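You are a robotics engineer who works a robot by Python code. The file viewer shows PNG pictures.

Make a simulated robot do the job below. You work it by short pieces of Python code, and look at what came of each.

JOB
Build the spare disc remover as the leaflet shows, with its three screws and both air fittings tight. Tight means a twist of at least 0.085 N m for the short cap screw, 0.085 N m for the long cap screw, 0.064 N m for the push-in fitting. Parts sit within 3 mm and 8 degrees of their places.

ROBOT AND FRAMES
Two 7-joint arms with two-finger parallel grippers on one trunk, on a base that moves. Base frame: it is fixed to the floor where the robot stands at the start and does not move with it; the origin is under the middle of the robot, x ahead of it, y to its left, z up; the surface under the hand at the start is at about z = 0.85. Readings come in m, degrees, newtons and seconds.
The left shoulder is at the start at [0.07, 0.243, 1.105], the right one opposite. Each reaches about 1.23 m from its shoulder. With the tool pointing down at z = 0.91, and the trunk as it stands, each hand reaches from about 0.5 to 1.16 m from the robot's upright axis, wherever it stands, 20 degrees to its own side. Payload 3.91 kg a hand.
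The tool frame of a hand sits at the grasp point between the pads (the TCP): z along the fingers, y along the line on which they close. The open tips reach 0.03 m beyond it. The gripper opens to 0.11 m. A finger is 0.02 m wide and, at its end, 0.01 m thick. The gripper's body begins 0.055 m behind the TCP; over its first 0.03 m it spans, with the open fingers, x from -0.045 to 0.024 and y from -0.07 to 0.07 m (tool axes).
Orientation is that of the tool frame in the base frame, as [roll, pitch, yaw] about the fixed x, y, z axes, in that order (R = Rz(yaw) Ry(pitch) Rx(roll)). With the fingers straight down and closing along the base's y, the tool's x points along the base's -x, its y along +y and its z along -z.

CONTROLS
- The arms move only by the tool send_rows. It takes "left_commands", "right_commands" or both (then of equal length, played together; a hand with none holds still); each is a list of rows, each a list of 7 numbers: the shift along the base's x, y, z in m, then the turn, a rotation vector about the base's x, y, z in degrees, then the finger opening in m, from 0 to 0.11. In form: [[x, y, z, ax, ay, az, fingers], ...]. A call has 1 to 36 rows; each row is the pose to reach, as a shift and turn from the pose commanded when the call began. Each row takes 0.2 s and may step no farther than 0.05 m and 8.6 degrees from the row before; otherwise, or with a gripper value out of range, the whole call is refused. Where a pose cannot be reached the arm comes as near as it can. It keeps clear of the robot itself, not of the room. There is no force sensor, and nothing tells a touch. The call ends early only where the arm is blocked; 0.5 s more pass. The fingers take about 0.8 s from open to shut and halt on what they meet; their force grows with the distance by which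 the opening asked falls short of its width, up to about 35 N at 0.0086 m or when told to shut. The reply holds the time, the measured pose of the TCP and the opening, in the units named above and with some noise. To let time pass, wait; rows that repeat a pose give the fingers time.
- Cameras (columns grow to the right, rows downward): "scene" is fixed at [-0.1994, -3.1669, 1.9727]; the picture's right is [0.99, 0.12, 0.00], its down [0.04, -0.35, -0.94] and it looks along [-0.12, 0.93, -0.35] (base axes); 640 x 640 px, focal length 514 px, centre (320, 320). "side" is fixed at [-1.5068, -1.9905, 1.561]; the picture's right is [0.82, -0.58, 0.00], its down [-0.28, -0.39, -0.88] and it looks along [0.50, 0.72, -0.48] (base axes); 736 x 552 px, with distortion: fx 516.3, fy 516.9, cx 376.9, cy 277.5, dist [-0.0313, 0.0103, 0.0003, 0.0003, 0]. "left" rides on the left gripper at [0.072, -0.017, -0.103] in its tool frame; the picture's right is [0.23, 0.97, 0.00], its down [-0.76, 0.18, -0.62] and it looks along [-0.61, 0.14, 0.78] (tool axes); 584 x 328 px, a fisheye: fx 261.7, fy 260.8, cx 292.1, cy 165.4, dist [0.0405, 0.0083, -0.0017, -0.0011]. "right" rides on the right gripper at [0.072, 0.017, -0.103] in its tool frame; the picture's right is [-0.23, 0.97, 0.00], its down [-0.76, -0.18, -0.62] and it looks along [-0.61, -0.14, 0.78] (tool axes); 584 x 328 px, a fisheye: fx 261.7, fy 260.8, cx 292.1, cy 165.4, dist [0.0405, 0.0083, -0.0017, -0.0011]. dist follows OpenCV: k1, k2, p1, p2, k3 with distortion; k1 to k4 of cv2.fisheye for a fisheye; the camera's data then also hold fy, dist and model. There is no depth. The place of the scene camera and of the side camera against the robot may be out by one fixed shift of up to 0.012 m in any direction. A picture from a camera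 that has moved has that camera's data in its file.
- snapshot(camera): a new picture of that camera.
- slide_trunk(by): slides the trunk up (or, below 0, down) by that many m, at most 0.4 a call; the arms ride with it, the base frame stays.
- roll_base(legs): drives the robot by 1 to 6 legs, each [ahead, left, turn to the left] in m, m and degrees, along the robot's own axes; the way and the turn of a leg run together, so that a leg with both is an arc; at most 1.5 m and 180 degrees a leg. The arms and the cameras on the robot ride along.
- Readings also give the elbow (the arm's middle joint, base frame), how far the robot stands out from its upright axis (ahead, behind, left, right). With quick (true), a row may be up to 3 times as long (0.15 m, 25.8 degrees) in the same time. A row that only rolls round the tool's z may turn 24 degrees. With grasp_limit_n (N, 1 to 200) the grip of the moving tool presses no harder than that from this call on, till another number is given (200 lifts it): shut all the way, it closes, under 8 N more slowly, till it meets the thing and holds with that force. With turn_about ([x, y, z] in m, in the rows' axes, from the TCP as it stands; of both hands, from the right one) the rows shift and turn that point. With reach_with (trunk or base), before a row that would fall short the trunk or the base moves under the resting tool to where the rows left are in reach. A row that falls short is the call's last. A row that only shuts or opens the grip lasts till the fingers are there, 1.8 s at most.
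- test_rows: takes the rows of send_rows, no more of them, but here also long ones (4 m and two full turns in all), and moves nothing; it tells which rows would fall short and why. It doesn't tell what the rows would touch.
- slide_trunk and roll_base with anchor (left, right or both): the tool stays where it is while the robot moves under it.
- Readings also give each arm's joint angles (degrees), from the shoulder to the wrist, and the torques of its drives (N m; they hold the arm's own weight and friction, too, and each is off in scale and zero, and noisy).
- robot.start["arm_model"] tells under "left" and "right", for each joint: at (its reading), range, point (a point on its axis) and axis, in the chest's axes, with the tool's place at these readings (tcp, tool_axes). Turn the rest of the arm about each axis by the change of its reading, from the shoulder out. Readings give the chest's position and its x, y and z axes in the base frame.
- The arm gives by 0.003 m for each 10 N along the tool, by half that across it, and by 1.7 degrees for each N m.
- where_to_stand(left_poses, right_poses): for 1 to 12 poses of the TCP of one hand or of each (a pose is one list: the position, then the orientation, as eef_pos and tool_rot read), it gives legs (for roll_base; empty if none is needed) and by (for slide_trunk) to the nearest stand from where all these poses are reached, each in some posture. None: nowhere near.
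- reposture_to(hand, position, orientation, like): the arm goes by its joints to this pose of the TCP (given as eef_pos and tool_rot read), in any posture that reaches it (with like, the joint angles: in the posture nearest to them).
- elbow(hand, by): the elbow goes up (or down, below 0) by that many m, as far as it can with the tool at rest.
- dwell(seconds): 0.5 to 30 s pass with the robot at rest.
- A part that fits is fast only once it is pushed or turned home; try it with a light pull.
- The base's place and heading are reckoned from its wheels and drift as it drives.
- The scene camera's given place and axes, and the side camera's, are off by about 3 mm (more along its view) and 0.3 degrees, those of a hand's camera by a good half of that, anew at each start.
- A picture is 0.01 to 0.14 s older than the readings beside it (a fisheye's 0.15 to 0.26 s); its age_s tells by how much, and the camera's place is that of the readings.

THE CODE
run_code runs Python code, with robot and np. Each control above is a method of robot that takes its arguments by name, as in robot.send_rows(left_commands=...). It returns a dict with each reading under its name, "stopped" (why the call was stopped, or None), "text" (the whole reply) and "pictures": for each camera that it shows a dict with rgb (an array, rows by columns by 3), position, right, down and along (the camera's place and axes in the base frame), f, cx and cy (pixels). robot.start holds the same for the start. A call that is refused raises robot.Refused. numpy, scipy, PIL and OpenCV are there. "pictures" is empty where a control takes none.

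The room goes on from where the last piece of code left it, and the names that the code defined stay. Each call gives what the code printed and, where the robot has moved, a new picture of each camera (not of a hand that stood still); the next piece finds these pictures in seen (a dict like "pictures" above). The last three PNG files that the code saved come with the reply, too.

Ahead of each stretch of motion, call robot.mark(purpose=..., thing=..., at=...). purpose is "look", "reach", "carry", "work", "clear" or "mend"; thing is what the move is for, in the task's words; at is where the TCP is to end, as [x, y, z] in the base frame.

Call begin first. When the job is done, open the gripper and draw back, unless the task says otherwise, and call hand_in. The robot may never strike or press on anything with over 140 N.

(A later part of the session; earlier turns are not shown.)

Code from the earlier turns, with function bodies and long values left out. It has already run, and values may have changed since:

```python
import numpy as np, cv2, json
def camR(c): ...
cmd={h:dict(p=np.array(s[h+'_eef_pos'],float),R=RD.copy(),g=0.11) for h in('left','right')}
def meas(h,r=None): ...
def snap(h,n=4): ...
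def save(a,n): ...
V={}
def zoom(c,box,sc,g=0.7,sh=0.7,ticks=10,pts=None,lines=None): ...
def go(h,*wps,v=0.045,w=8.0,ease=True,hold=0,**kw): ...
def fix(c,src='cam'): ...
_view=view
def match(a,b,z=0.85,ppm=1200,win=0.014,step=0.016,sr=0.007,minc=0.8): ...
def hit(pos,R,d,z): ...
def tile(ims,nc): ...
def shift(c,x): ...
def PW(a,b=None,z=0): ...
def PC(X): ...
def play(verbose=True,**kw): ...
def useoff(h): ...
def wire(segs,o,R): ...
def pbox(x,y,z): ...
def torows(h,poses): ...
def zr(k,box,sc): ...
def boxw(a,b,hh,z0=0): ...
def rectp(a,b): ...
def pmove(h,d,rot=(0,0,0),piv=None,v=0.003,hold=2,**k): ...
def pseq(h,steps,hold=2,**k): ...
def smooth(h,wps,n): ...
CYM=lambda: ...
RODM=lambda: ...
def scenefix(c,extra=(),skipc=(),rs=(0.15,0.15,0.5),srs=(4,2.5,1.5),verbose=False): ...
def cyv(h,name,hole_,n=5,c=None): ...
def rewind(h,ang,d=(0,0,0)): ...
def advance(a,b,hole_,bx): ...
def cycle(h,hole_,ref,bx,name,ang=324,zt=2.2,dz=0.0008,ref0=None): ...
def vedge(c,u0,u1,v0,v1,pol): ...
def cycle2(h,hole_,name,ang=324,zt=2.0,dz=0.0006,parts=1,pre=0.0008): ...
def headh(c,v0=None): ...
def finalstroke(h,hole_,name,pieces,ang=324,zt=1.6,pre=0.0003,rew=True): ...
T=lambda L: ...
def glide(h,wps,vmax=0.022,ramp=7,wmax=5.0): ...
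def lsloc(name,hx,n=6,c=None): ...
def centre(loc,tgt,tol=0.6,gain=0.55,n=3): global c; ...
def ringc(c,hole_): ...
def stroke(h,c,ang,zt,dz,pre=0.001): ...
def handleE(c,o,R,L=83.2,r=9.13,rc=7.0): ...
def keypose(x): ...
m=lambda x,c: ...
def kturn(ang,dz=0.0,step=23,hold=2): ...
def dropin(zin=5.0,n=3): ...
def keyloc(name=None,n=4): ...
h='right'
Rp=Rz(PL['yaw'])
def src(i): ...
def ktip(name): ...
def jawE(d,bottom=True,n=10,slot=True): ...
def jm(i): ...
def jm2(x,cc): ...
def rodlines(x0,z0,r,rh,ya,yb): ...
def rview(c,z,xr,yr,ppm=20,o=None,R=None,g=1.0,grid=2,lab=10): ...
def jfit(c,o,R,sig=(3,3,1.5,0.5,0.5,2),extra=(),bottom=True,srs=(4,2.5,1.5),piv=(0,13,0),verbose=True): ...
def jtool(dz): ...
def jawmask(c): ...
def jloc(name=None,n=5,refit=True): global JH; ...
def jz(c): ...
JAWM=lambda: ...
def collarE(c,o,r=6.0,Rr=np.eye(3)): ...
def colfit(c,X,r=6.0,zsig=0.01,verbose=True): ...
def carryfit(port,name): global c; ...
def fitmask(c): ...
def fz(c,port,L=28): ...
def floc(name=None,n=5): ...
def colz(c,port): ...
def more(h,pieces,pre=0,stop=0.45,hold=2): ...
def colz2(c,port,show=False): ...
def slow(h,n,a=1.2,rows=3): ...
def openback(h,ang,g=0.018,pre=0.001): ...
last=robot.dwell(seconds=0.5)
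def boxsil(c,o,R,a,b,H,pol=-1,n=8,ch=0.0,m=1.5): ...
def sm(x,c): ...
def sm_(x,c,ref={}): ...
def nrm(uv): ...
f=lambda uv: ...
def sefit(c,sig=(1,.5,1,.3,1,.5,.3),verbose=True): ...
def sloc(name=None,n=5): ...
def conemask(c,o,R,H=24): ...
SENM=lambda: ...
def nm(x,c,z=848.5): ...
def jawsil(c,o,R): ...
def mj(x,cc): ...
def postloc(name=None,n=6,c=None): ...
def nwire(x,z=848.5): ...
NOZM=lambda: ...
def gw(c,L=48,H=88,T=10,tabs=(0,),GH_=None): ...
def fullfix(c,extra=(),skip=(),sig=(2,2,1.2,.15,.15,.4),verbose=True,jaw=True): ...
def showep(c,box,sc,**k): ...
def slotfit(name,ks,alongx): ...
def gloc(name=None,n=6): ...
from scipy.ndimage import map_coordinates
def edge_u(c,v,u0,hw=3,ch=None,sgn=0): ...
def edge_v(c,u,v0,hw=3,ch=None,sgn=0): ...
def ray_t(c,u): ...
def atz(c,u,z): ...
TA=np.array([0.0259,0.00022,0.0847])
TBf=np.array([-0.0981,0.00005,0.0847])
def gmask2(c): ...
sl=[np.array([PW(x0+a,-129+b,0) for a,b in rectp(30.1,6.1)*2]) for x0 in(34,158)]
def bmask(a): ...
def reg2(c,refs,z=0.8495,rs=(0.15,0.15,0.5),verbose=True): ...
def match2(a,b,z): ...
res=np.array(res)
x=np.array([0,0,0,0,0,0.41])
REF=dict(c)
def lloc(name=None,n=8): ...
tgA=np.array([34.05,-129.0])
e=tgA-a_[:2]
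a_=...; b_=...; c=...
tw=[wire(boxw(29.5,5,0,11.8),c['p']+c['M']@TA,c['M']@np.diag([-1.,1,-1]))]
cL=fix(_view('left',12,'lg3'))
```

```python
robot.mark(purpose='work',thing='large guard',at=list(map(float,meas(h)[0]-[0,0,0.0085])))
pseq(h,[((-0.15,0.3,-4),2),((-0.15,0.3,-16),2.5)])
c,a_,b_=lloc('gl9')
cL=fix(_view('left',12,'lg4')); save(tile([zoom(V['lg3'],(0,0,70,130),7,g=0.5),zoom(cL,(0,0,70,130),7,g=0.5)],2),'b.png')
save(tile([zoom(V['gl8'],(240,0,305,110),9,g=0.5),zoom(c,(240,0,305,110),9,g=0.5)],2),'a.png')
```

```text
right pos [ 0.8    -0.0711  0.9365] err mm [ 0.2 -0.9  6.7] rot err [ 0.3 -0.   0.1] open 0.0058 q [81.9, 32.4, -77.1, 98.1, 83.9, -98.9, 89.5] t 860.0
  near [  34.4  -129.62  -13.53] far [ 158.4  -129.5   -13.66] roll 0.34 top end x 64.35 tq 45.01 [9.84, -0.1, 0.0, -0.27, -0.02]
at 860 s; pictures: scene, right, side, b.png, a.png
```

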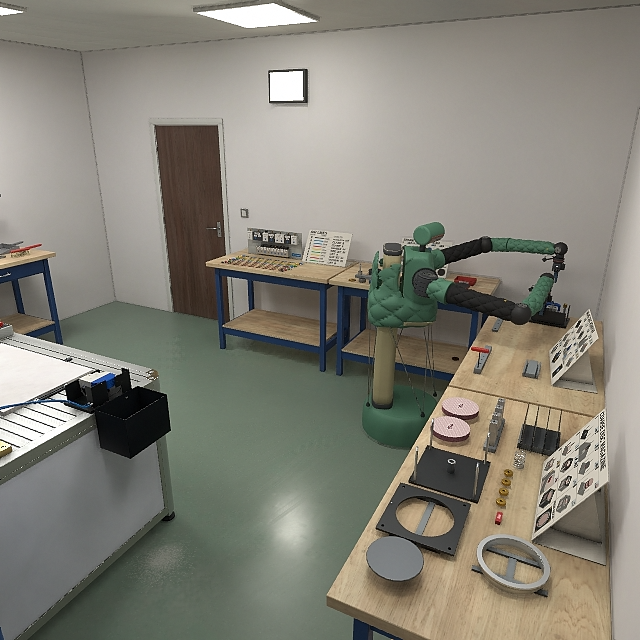

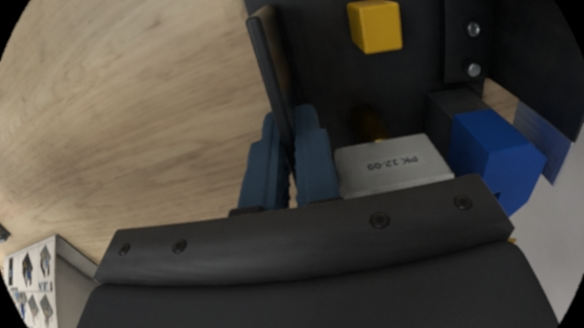

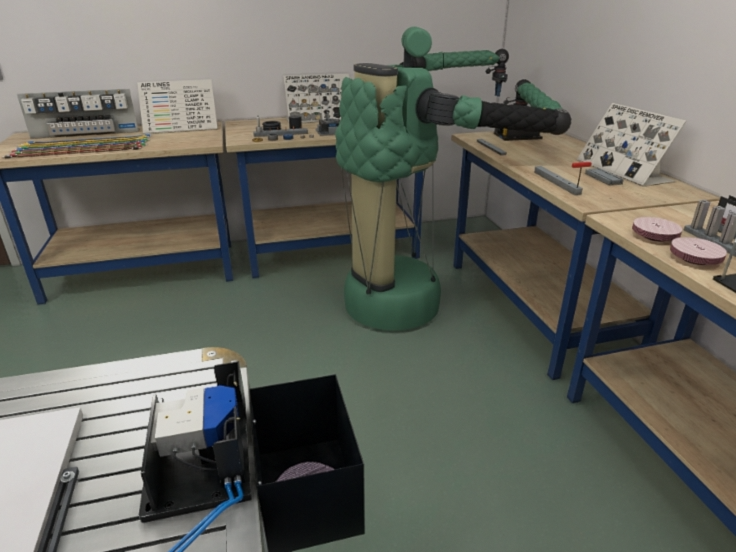

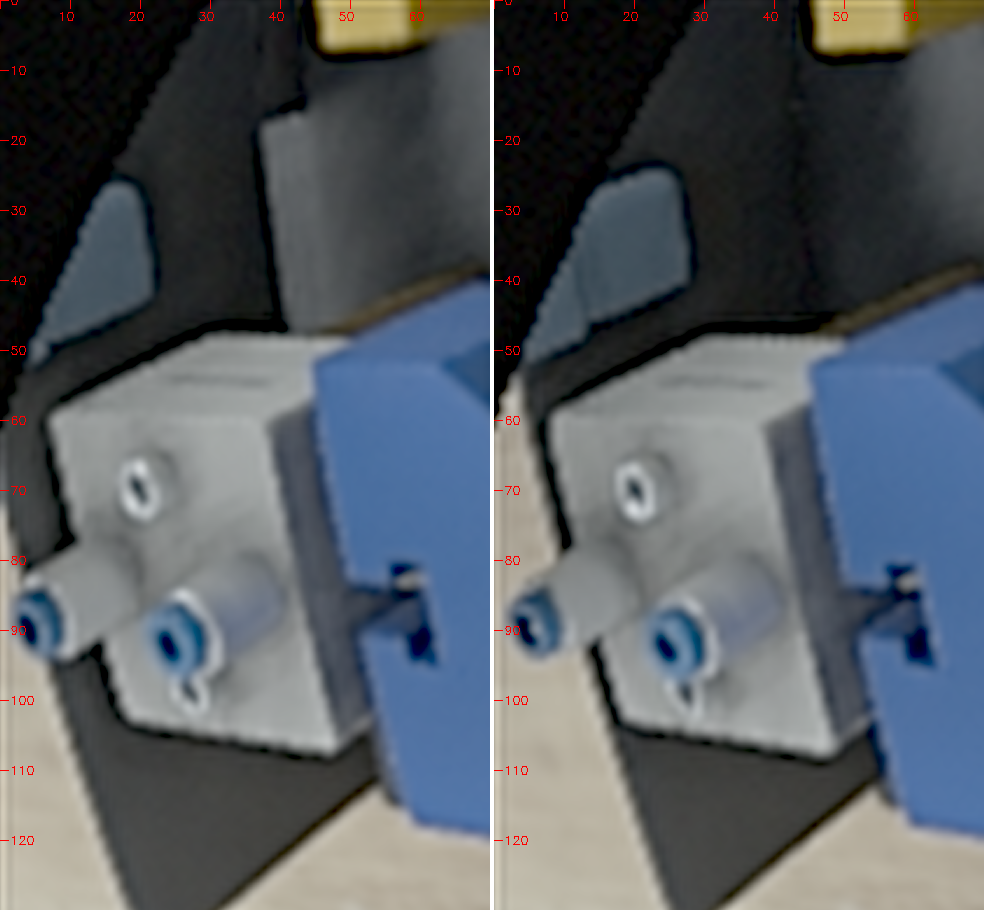

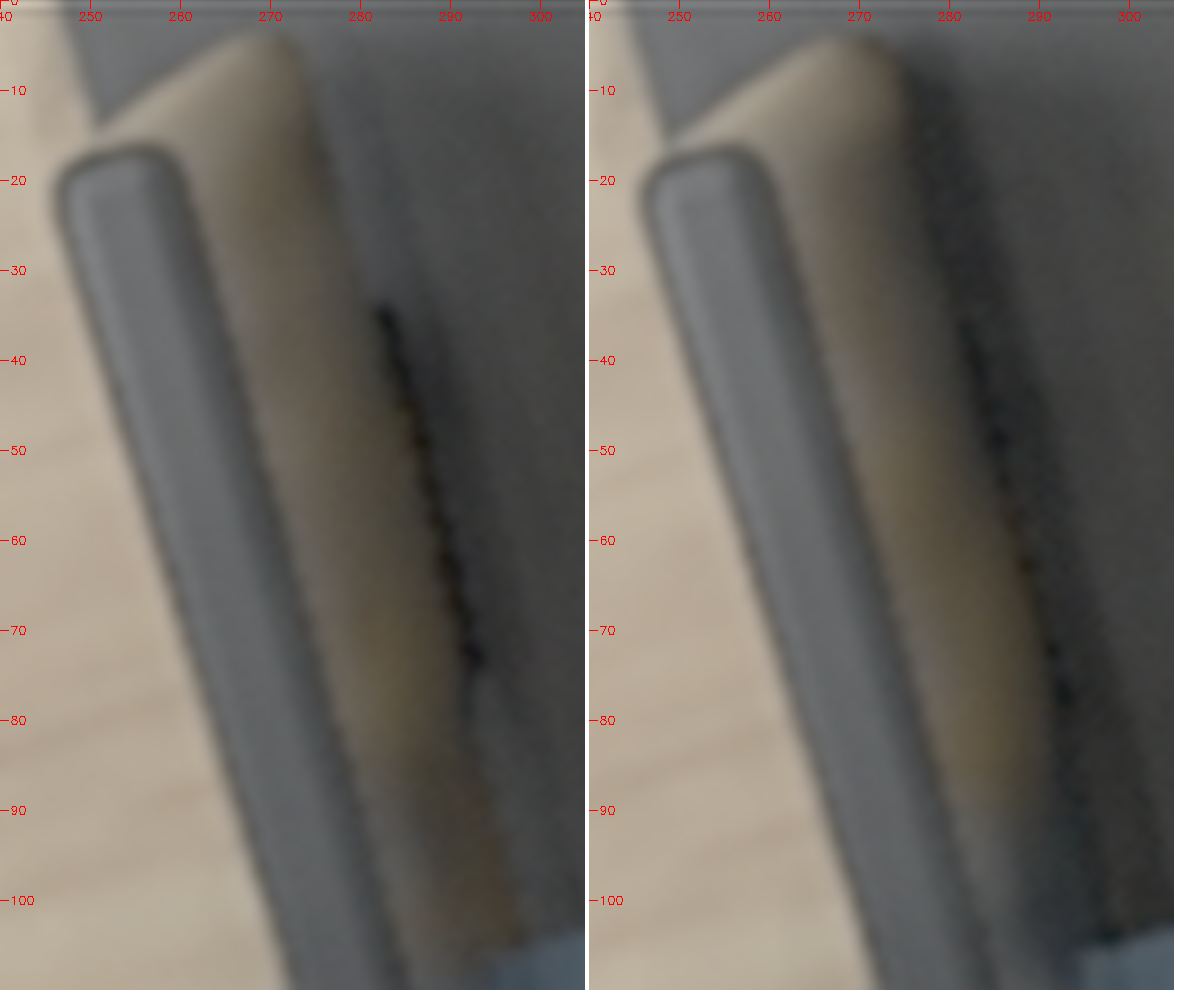

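```python
zb=a_[2]
pseq(h,[((0,0,-4),2)],verbose=False); c,a_,b_=lloc('gl10')
if abs(a_[2]-zb)<0.4:
    robot.mark(purpose='clear',thing='large guard',at=list(map(float,meas(h)[0]+[0,0,0.06])))
    dz=meas(h)[0][2]-cmd[h]['p'][2]-0.0012
    go(h,(cmd[h]['p']+[0,-0.0003,dz],None,None),v=0.005,ease=False,hold=0,verbose=False); go(h,(None,None,0.018),hold=1,verbose=False)
    p=cmd[h]['p'].copy()
    ps=smooth(h,[(p+[0,0,0.055],None,None)],6); play(right=ps+[ps[-1]]*2)
    c,a_,b_=lloc('gl11',12)
    LGW=wire(boxw(200,5,0,-75.5),PW(96,-129,75.5),Rp)
    save(tile([zoom(c,(235,0,335,210),5,g=0.5,lines=[LGW]),zoom(c,(235,0,335,210),5,g=0.5)],2),'a.png')
    cL=fix(_view('left',12,'lg5')); save(zoom(cL,(0,0,150,170),6,g=0.5),'b.png')
```

```text
near [  34.51 -129.52  -13.62] far [ 158.51 -129.42  -13.6 ] roll 0.2 top end x 64.33 tq 37.99 [6.74, -0.47, -0.18, -0.06, 0.1]
right pos [ 0.8009 -0.0701  0.9898] err mm [ 1.1  0.4 -0.4] rot err [ 0.2 -0.1  0. ] open 0.0176 q [85.5, 32.0, -76.0, 97.8, 87.1, -101.6, 90.0] t 864.3
code312:10: RuntimeWarning: invalid value encountered in scalar divide
  g=np.abs(g) if sgn==0 else g*sgn; k=10+np.argmax(g[10:-10]); w=np.clip(g[k-10:k+11]-0.4*g[k],0,None); return (vs[k-10:k+11]@w)/w.sum(),g[k]*10
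  near [  34.93 -129.2    39.86] far [ 158.93 -129.09   39.89] roll 0.21 top end x nan tq 54.66 [17.72, 0.74, 0.45, -0.07, -0.1]
at 864 s; pictures: scene, right, side, a.png, b.png
```

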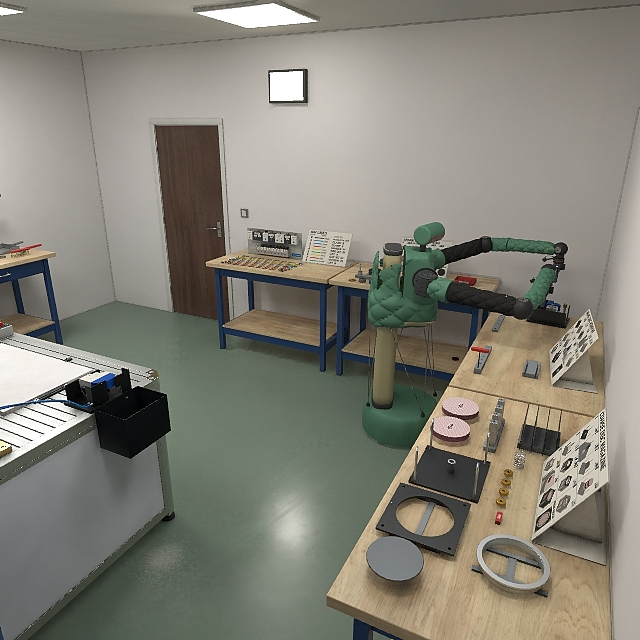

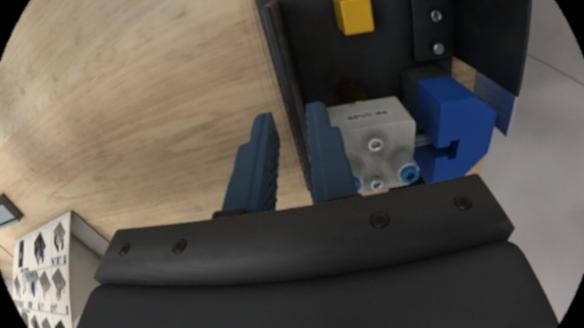

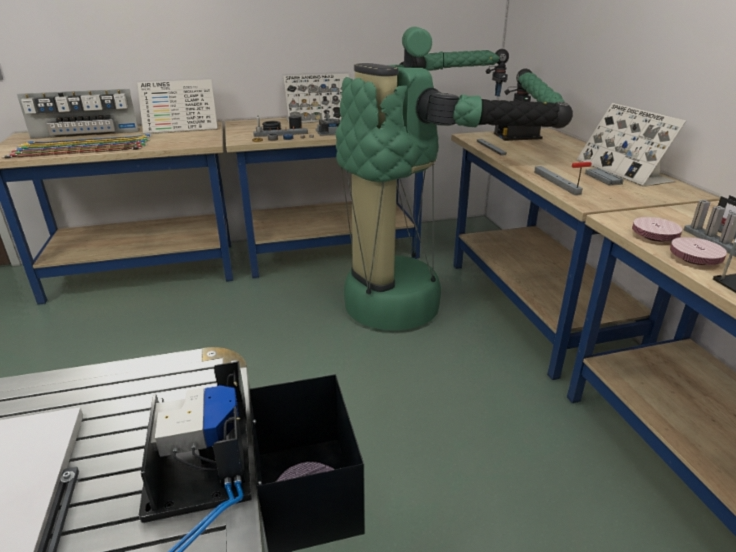

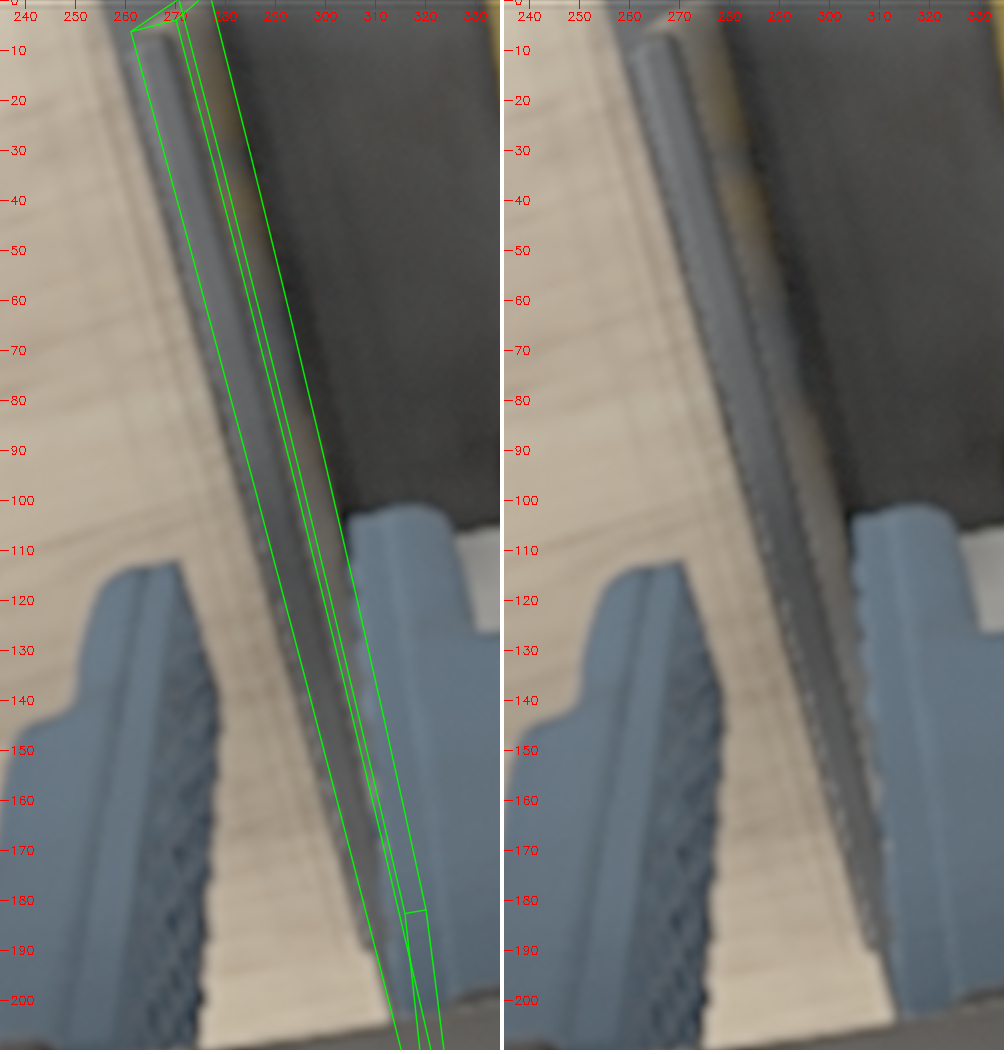

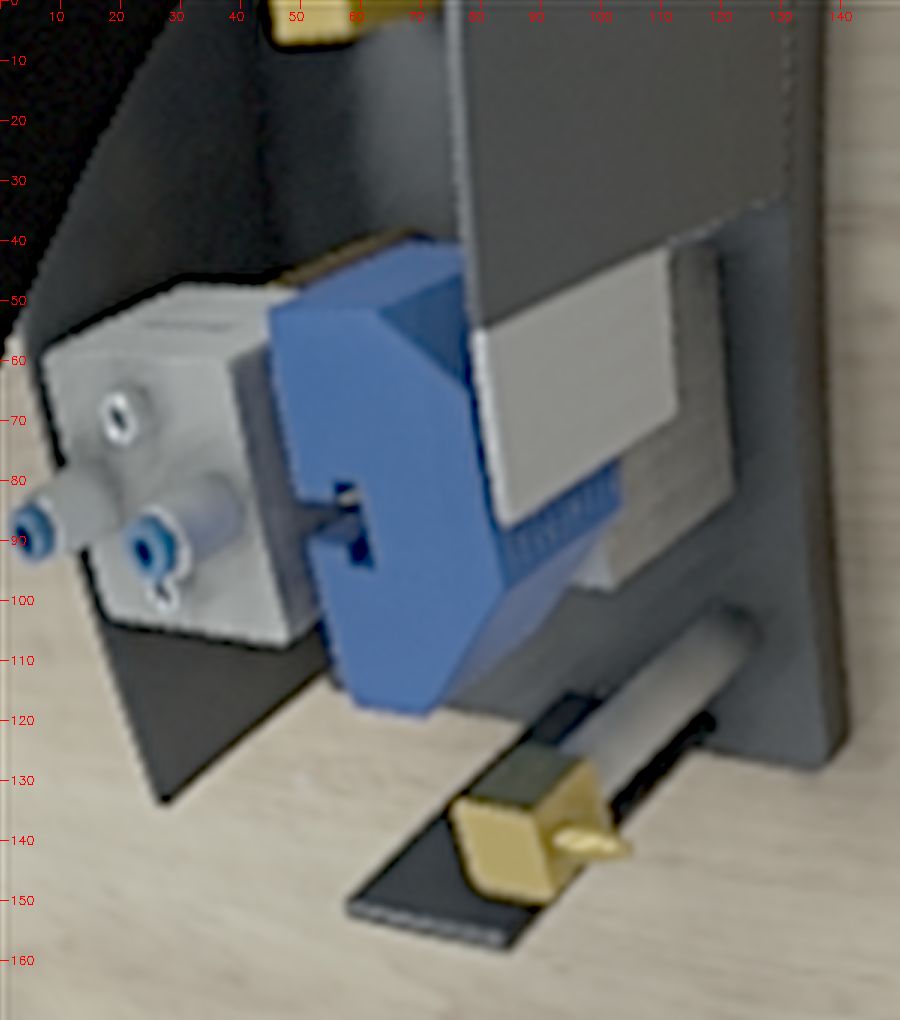

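```python
useoff('right'); pr=PW(5,-70,255); pl=cmd['left']['p']+Rp@[-0.13,0,0.04]
robot.mark(purpose='clear',thing='spare disc remover',at=list(map(float,pr)))
p=cmd['right']['p'].copy()
psR=smooth('right',[(p+Rp@[-0.008,0.004,0.045],None,0.04),(pr,None,0.11)],9); psL=smooth('left',[(pl,None,0.11)],9)
r=robot.test_rows(right_commands=torows('right',psR),left_commands=torows('left',psL)); print(r['text'][:200])
if 'every row' in r['text']:
    play(right=psR+[psR[-1]]*2,left=psL+[psL[-1]]*2)
    c=fix(_view('right',16,'end_r')); cL=fix(_view('left',16,'end_l'))
    save(zoom(c,(190,0,420,210),5,g=0.6,ticks=20),'a.png'); save(zoom(cL,(0,30,190,240),5,g=0.6,ticks=20),'b.png')
    save(tile([zr('l3',(380,20,475,130),7),zr('l3',(220,10,345,115),7)],2),'c.png')
```

```text
every row is in reach
left pos [0.8392 0.2965 1.0947] err mm [ 2.1 -0.5  0.7] rot err [ 0.  -0.2  0.1] open 0.1081 q [106.1, 47.6, -93.9, 92.1, -79.4, 96.9, -160.0] t 867.3
right pos [0.7749 0.0074 1.1173] err mm [ 0.4  0.9 -1.7] rot err [-0.1  0.   0. ] open 0.1083 q [99.5, 25.5, -81.0, 94.6, 99.3, -102.1, 95.7] t 867.3
at 867 s; pictures: scene, right, left, side, a.png, b.png, c.png
```

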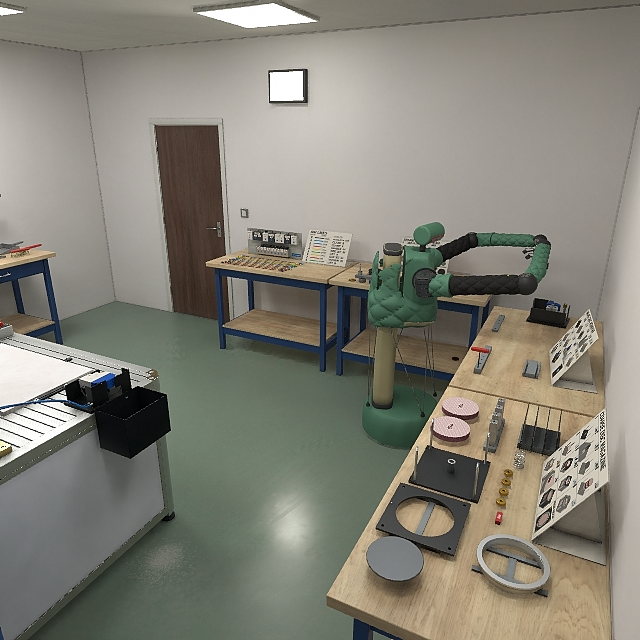

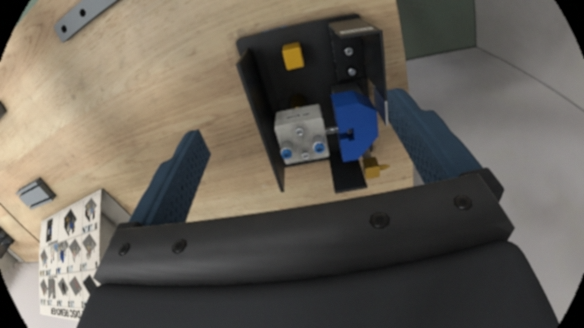

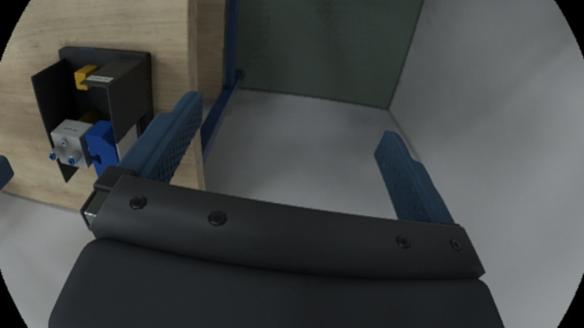

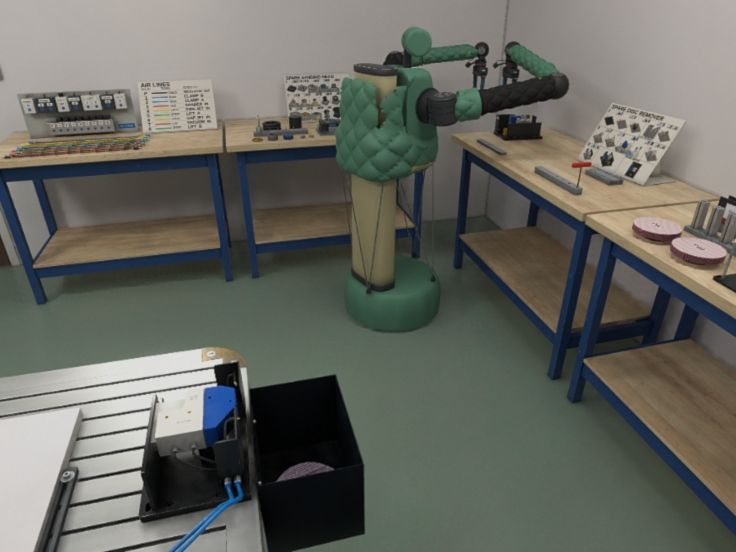

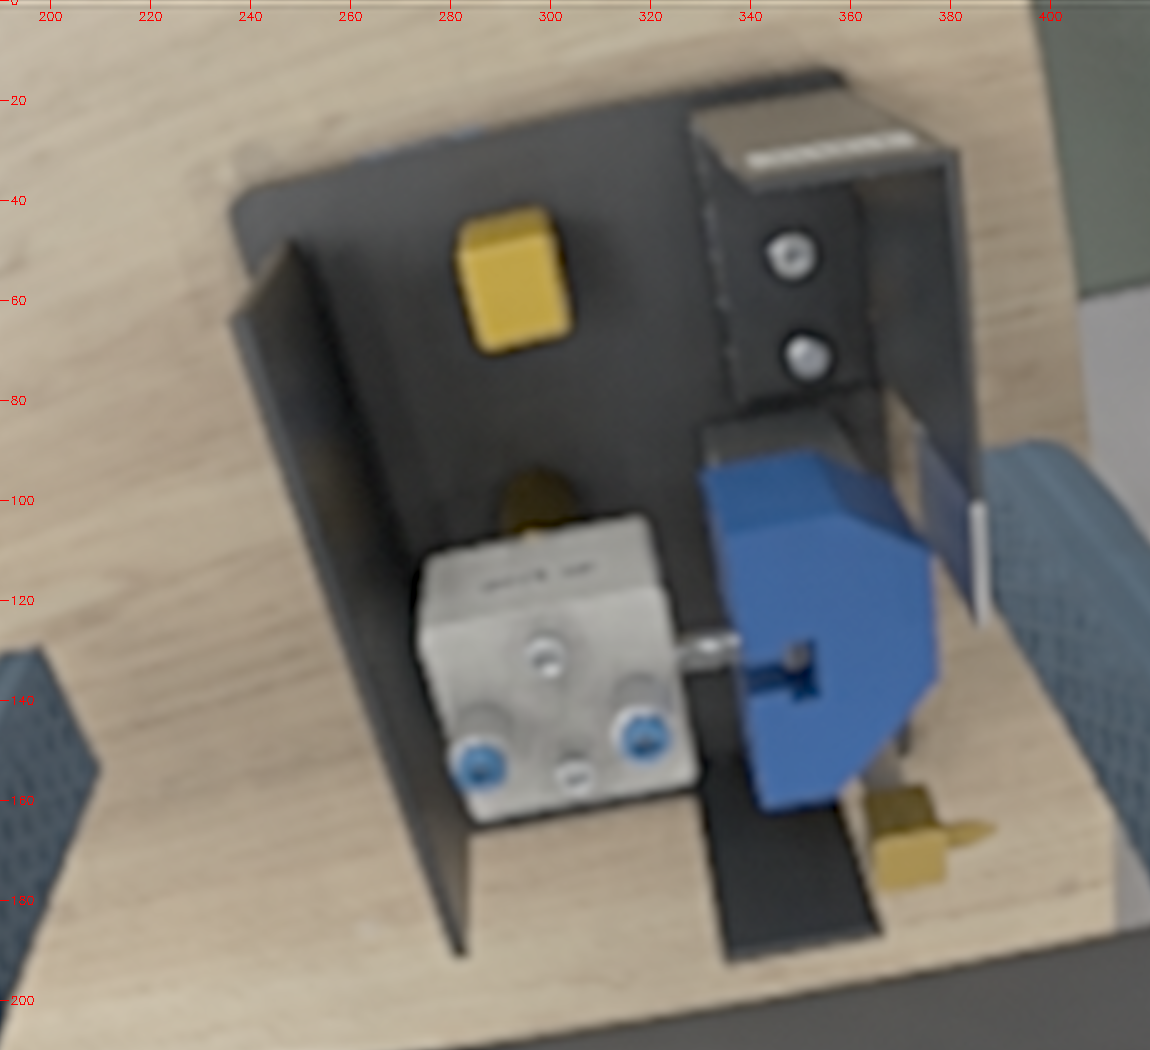

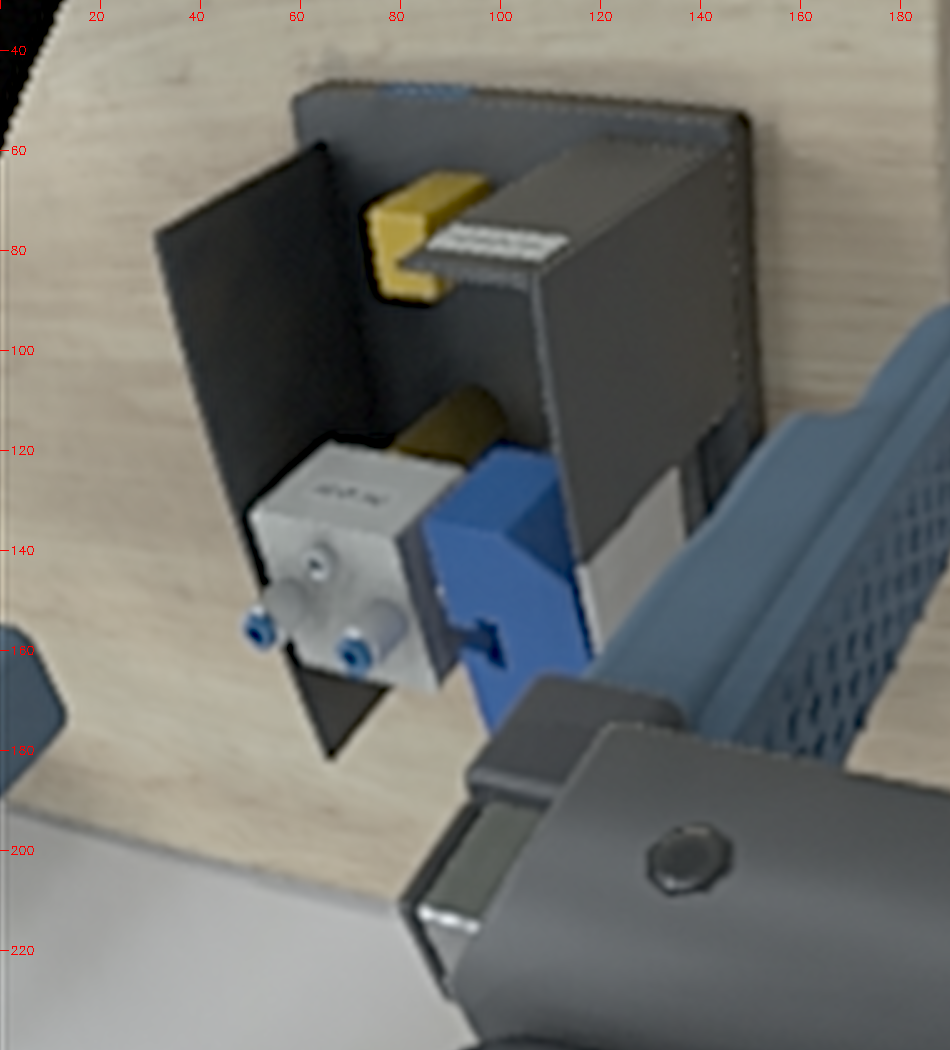

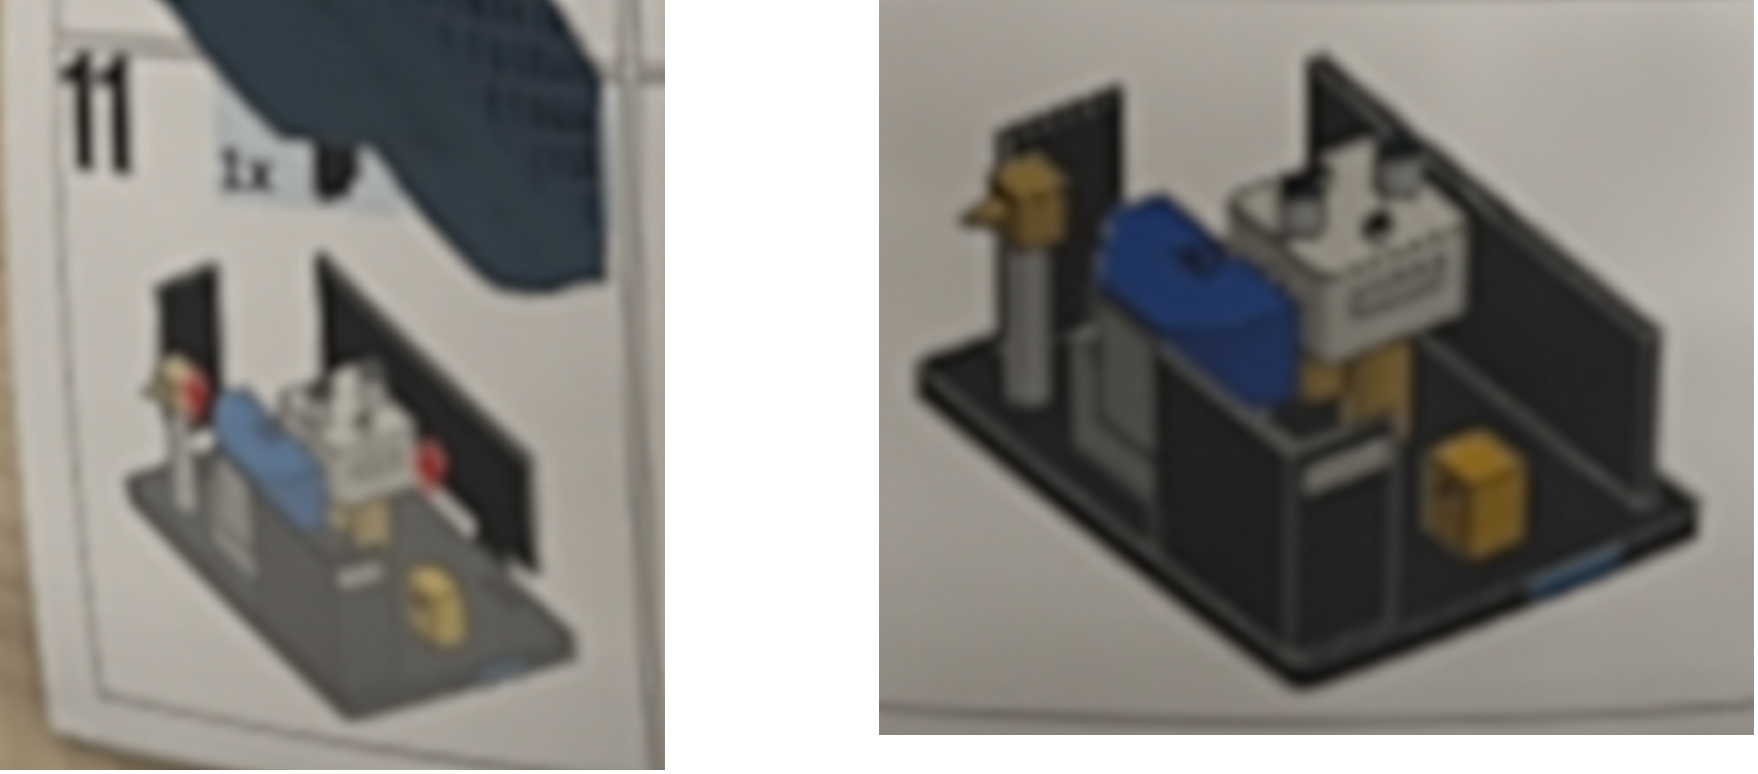

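```python
LGM=pbox((-5,197),(-132.5,-125.5),(0,77))
c=V['end_r']; fullfix(c,[LGM],skip=('slotA','slotB'),verbose=True)
cL=V['lg5']; fullfix(cL,[LGM],skip=('slotA','slotB'),verbose=True)
SGW=wire(boxw(5,46,0,-92),PW(198,-30,92),Rp)
mods=[LGW,SGW,wire(boxw(25,21,0,-34),PW(18,-72,34),Rp),[np.array([PW(172,2,82),PW(172,34,82)])]]
save(zoom(c,(225,5,405,200),5.5,g=0.6,ticks=20,lines=mods),'a.png')
save(tile([zoom(cL,(50,100,135,165),9,g=0.4,lines=[SGW,[np.array([PW(195.5,-53,0),PW(195.5,-7,0)])]]),zoom(cL,(50,100,135,165),9,g=0.4)],2),'b.png')
cs=snap('side',10); c2=snap('scene',10); S0=robot.start['pictures']
save(tile([zoom(S0['side'],(450,90,736,240),3,ticks=0,g=0.9),zoom(cs,(450,90,736,240),3,ticks=0,g=0.9),zoom(S0['scene'],(400,260,640,420),3.5,ticks=0,g=0.9),zoom(c2,(400,260,640,420),3.5,ticks=0,g=0.9)],2),'c.png')
ks=[k for k in V if k.startswith('se')]; print(ks)
```

```text
mfit [-0.33 -0.69 -0.68 -0.03  0.06  0.15] 
  sd [1.02 0.94 0.84 0.13 0.13 0.18] n [1, 11, 36] med 0.12 out 0
mfit [-0.75  0.37 -0.18  0.05  0.16  0.16] 
  sd [1.54 1.91 1.14 0.14 0.12 0.31] n [4, 0, 12] med 0.1 out 1
['se1', 'se2', 'se3', 'se4', 'se5', 'se6']
at 867 s; pictures: a.png, b.png, c.png
```

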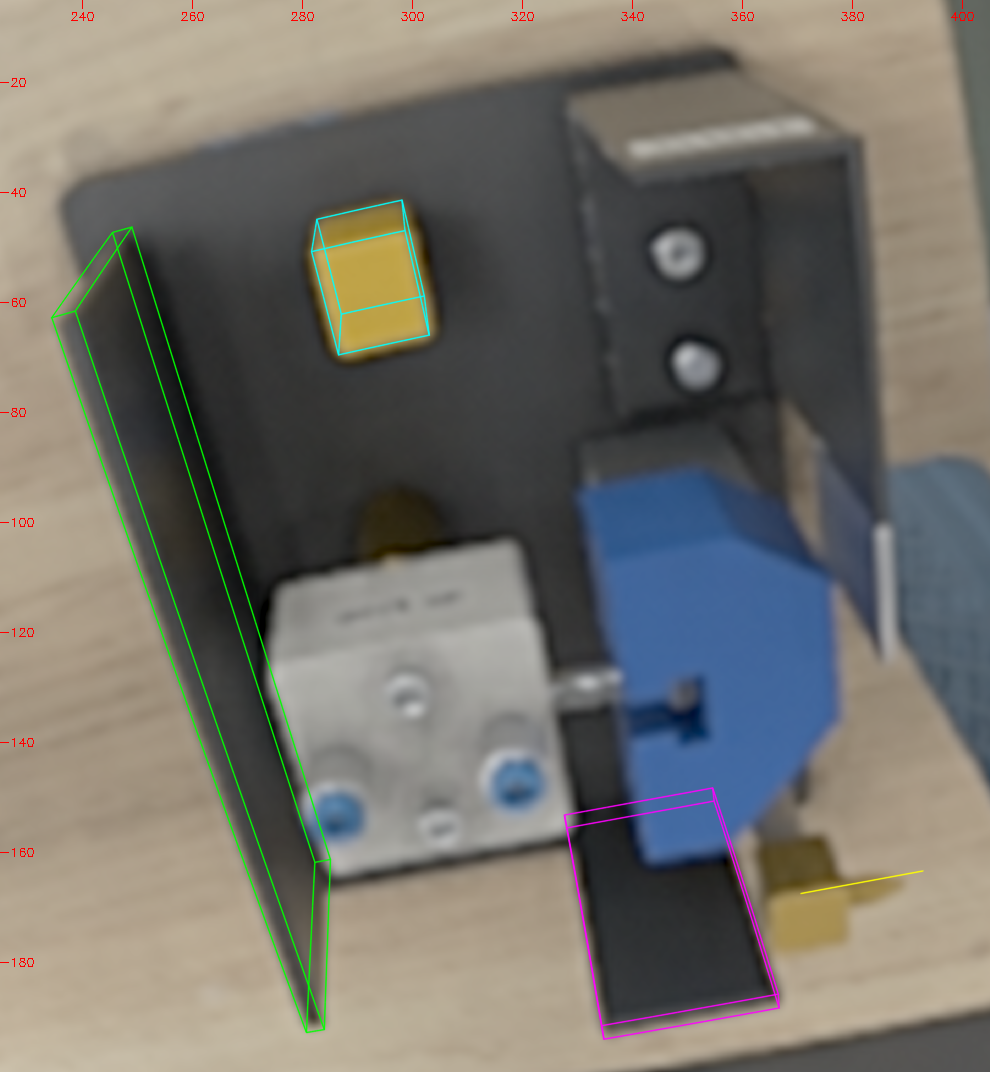

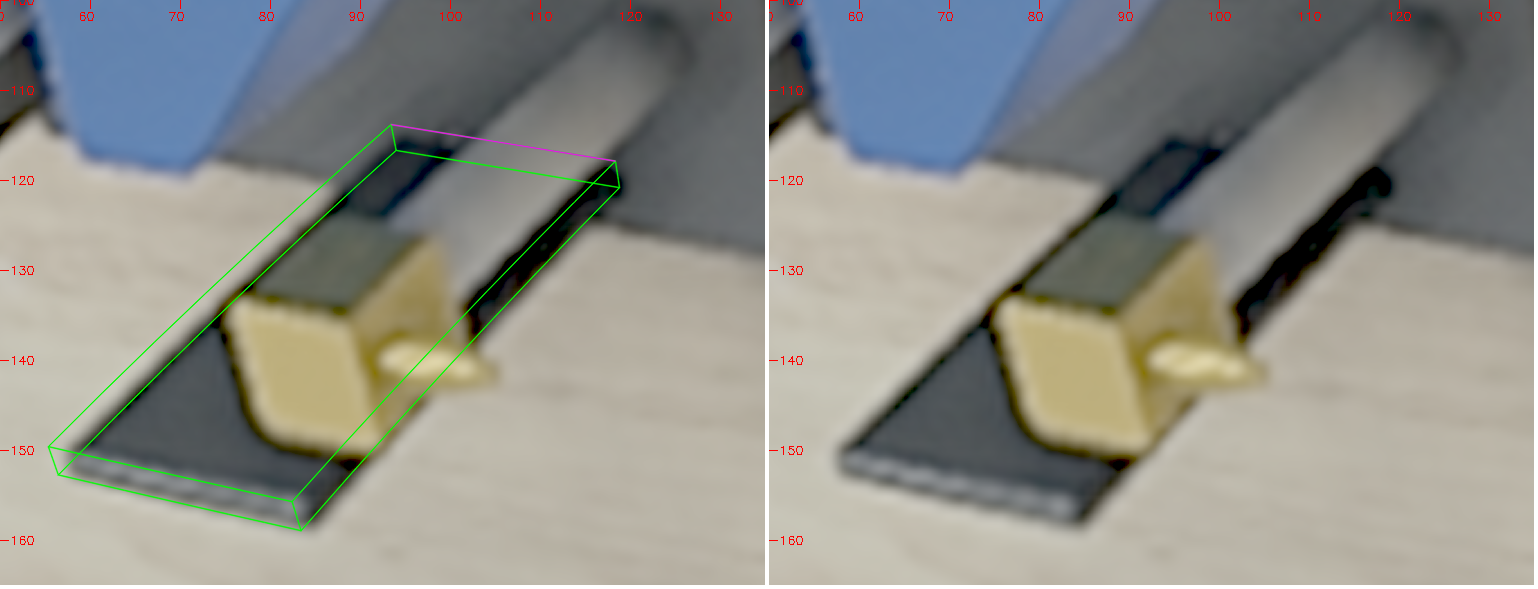

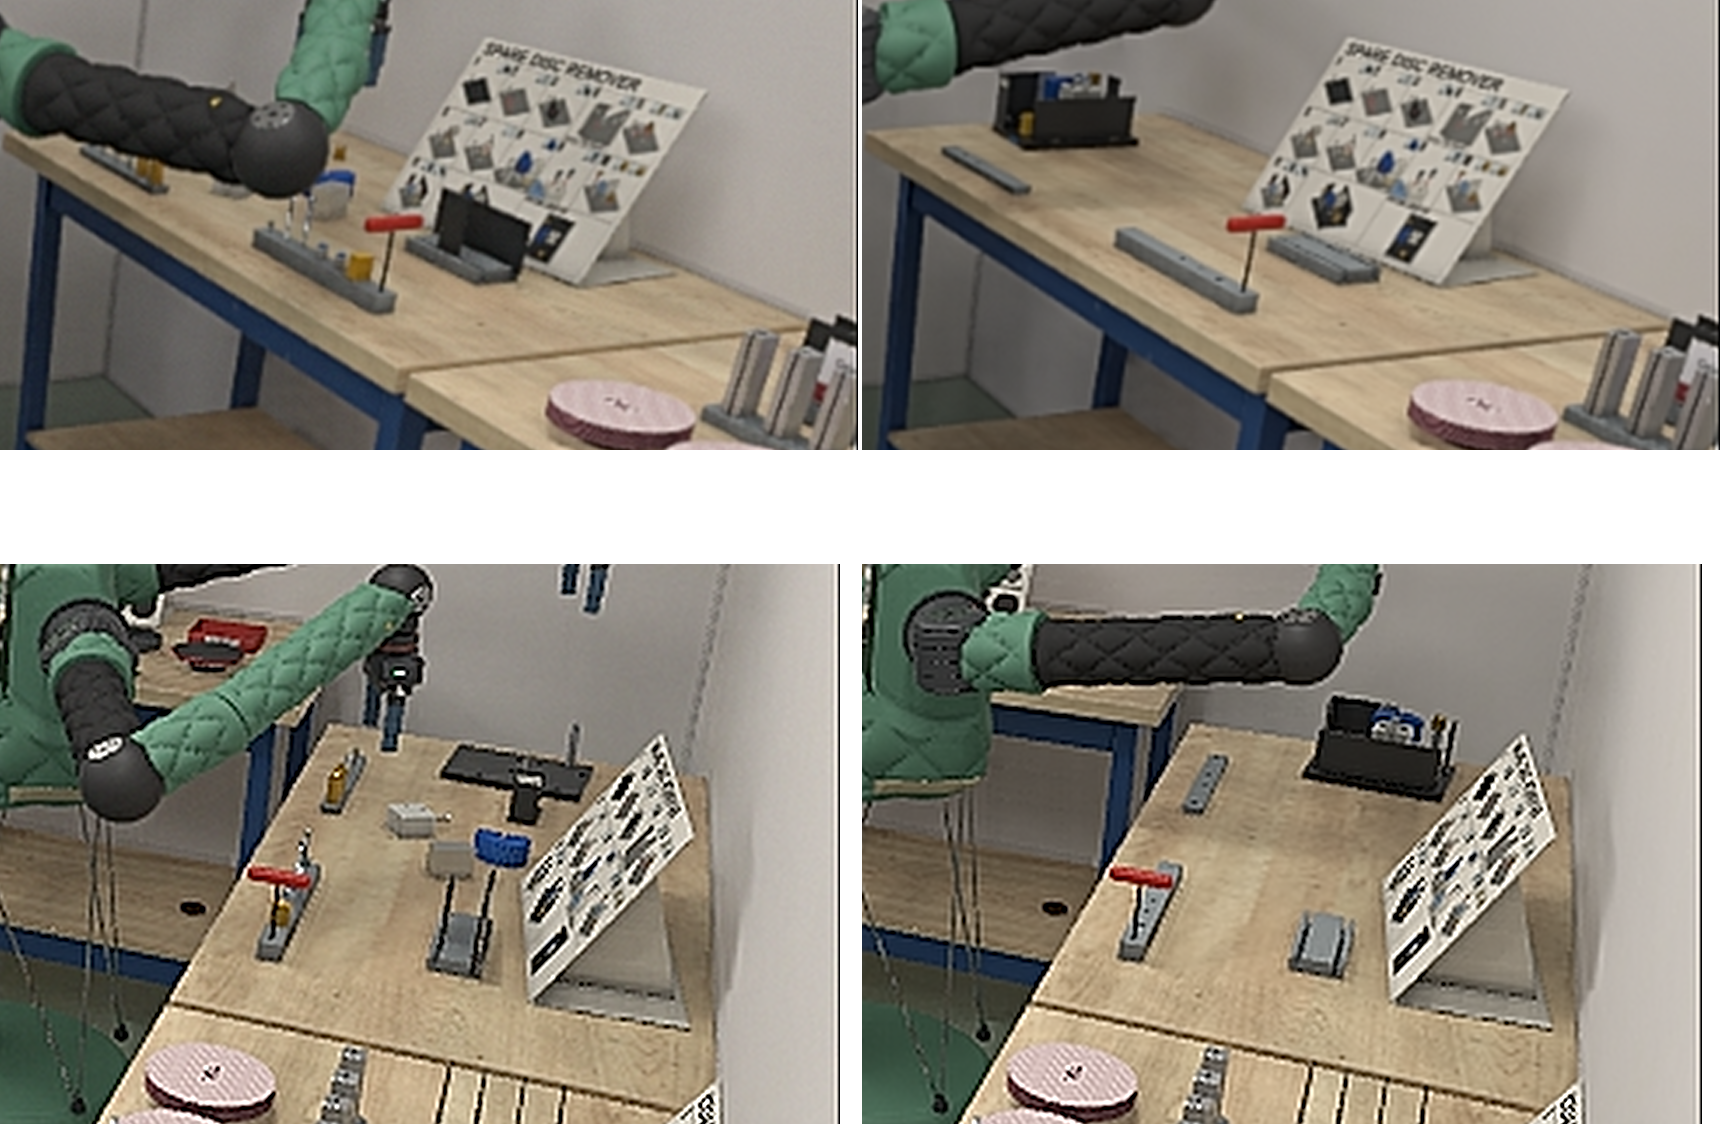

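```python
for k in ['gs3','gs10','gs12','gl3','gl9','gl10']:
    v=V[k]; print(k,'reading z',round(v['tp'][2],4),'fitted z',round(v['p'][2],4))
# tab length of the small guard from the step in its lower edge (held, in free air)
c=V['gs4']; print('small guard lower edge')
for v in range(60,104,2):
    u,g=edge_u(c,v,288.2+(v-58)*0.265,2.0,sgn=1); print(v,round(u,2),round(g,1),np.round(atz(c,(u,v),89.3)[:2],2))
save(tile([zoom(V['gs4'],(272,48,312,112),14,g=0.9),zoom(V['lg5'],(85,105,125,130),18,g=0.35,ticks=5),zoom(V['lg1'],(85,105,125,130),18,g=0.35,ticks=5)],3),'a.png')
```

```text
gs3 reading z 0.953 fitted z 0.9531
gs10 reading z 0.9539 fitted z 0.9532
gs12 reading z 0.9539 fitted z 0.9531
gl3 reading z 0.9374 fitted z 0.9362
gl9 reading z 0.9365 fitted z 0.9351
gl10 reading z 0.9364 fitted z 0.9351
small guard lower edge
60 288.72 20.6 [20.27  2.38]
62 288.56 15.5 [18.79  1.9 ]
64 291.66 20.0 [16.76  3.76]
66 291.82 16.9 [15.21  3.53]
68 292.48 15.1 [13.57  3.65]
70 292.81 14.5 [11.98  3.53]
72 293.3 11.4 [10.35  3.53]
74 293.93 13.7 [8.69 3.63]
76 294.35 12.7 [7.06 3.58]
78 295.07 11.2 [5.36 3.75]
80 295.38 12.1 [3.73 3.62]
82 296.1 10.3 [2.01 3.79]
84 296.52 13.8 [0.33 3.74]
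86 296.72 14.5 [-1.31  3.53]
88 297.35 12.5 [-3.05  3.64]
90 297.64 14.5 [-4.73  3.49]
92 298.13 9.4 [-6.46  3.5 ]
94 298.84 12.5 [-8.25  3.67]
96 298.95 11.5 [-9.94  3.38]
98 299.41 10.8 [-11.7    3.37]
100 299.58 12.6 [-13.42   3.13]
102 299.67 14.4 [-15.15   2.83]
at 867 s; pictures: none, as the robot has not moved
```

```python
cL=V['lg5']
def ln(z): return [np.array([PW(195.5,-53,z),PW(195.5,-7,z)])]
slC=[np.array([PW(198+a,-30+b,0) for a,b in rectp(6.1,30.1)*2])]
ims=[zoom(cL,(85,105,125,130),18,g=0.35,ticks=5),zoom(cL,(85,105,125,130),18,g=0.35,ticks=5,lines=[slC,ln(0)]),zoom(V['lg1'],(85,105,125,130),18,g=0.35,ticks=5),zoom(V['lg4'],(85,105,125,130),18,g=0.35,ticks=5)]
save(tile(ims,2),'foot.png')
print([k for k,v in V.items() if v.get('h')=='left' and 'tp' in v and np.linalg.norm(v['tp']-cL['tp'])<0.01])
```

```text
['Lpark2', 'kc6L', 'fa4L', 'fa8L', 'nzL', 'nz11L', 'lg1', 'lg2', 'lg3', 'lg4', 'lg5']
at 867 s; pictures: foot.png
```

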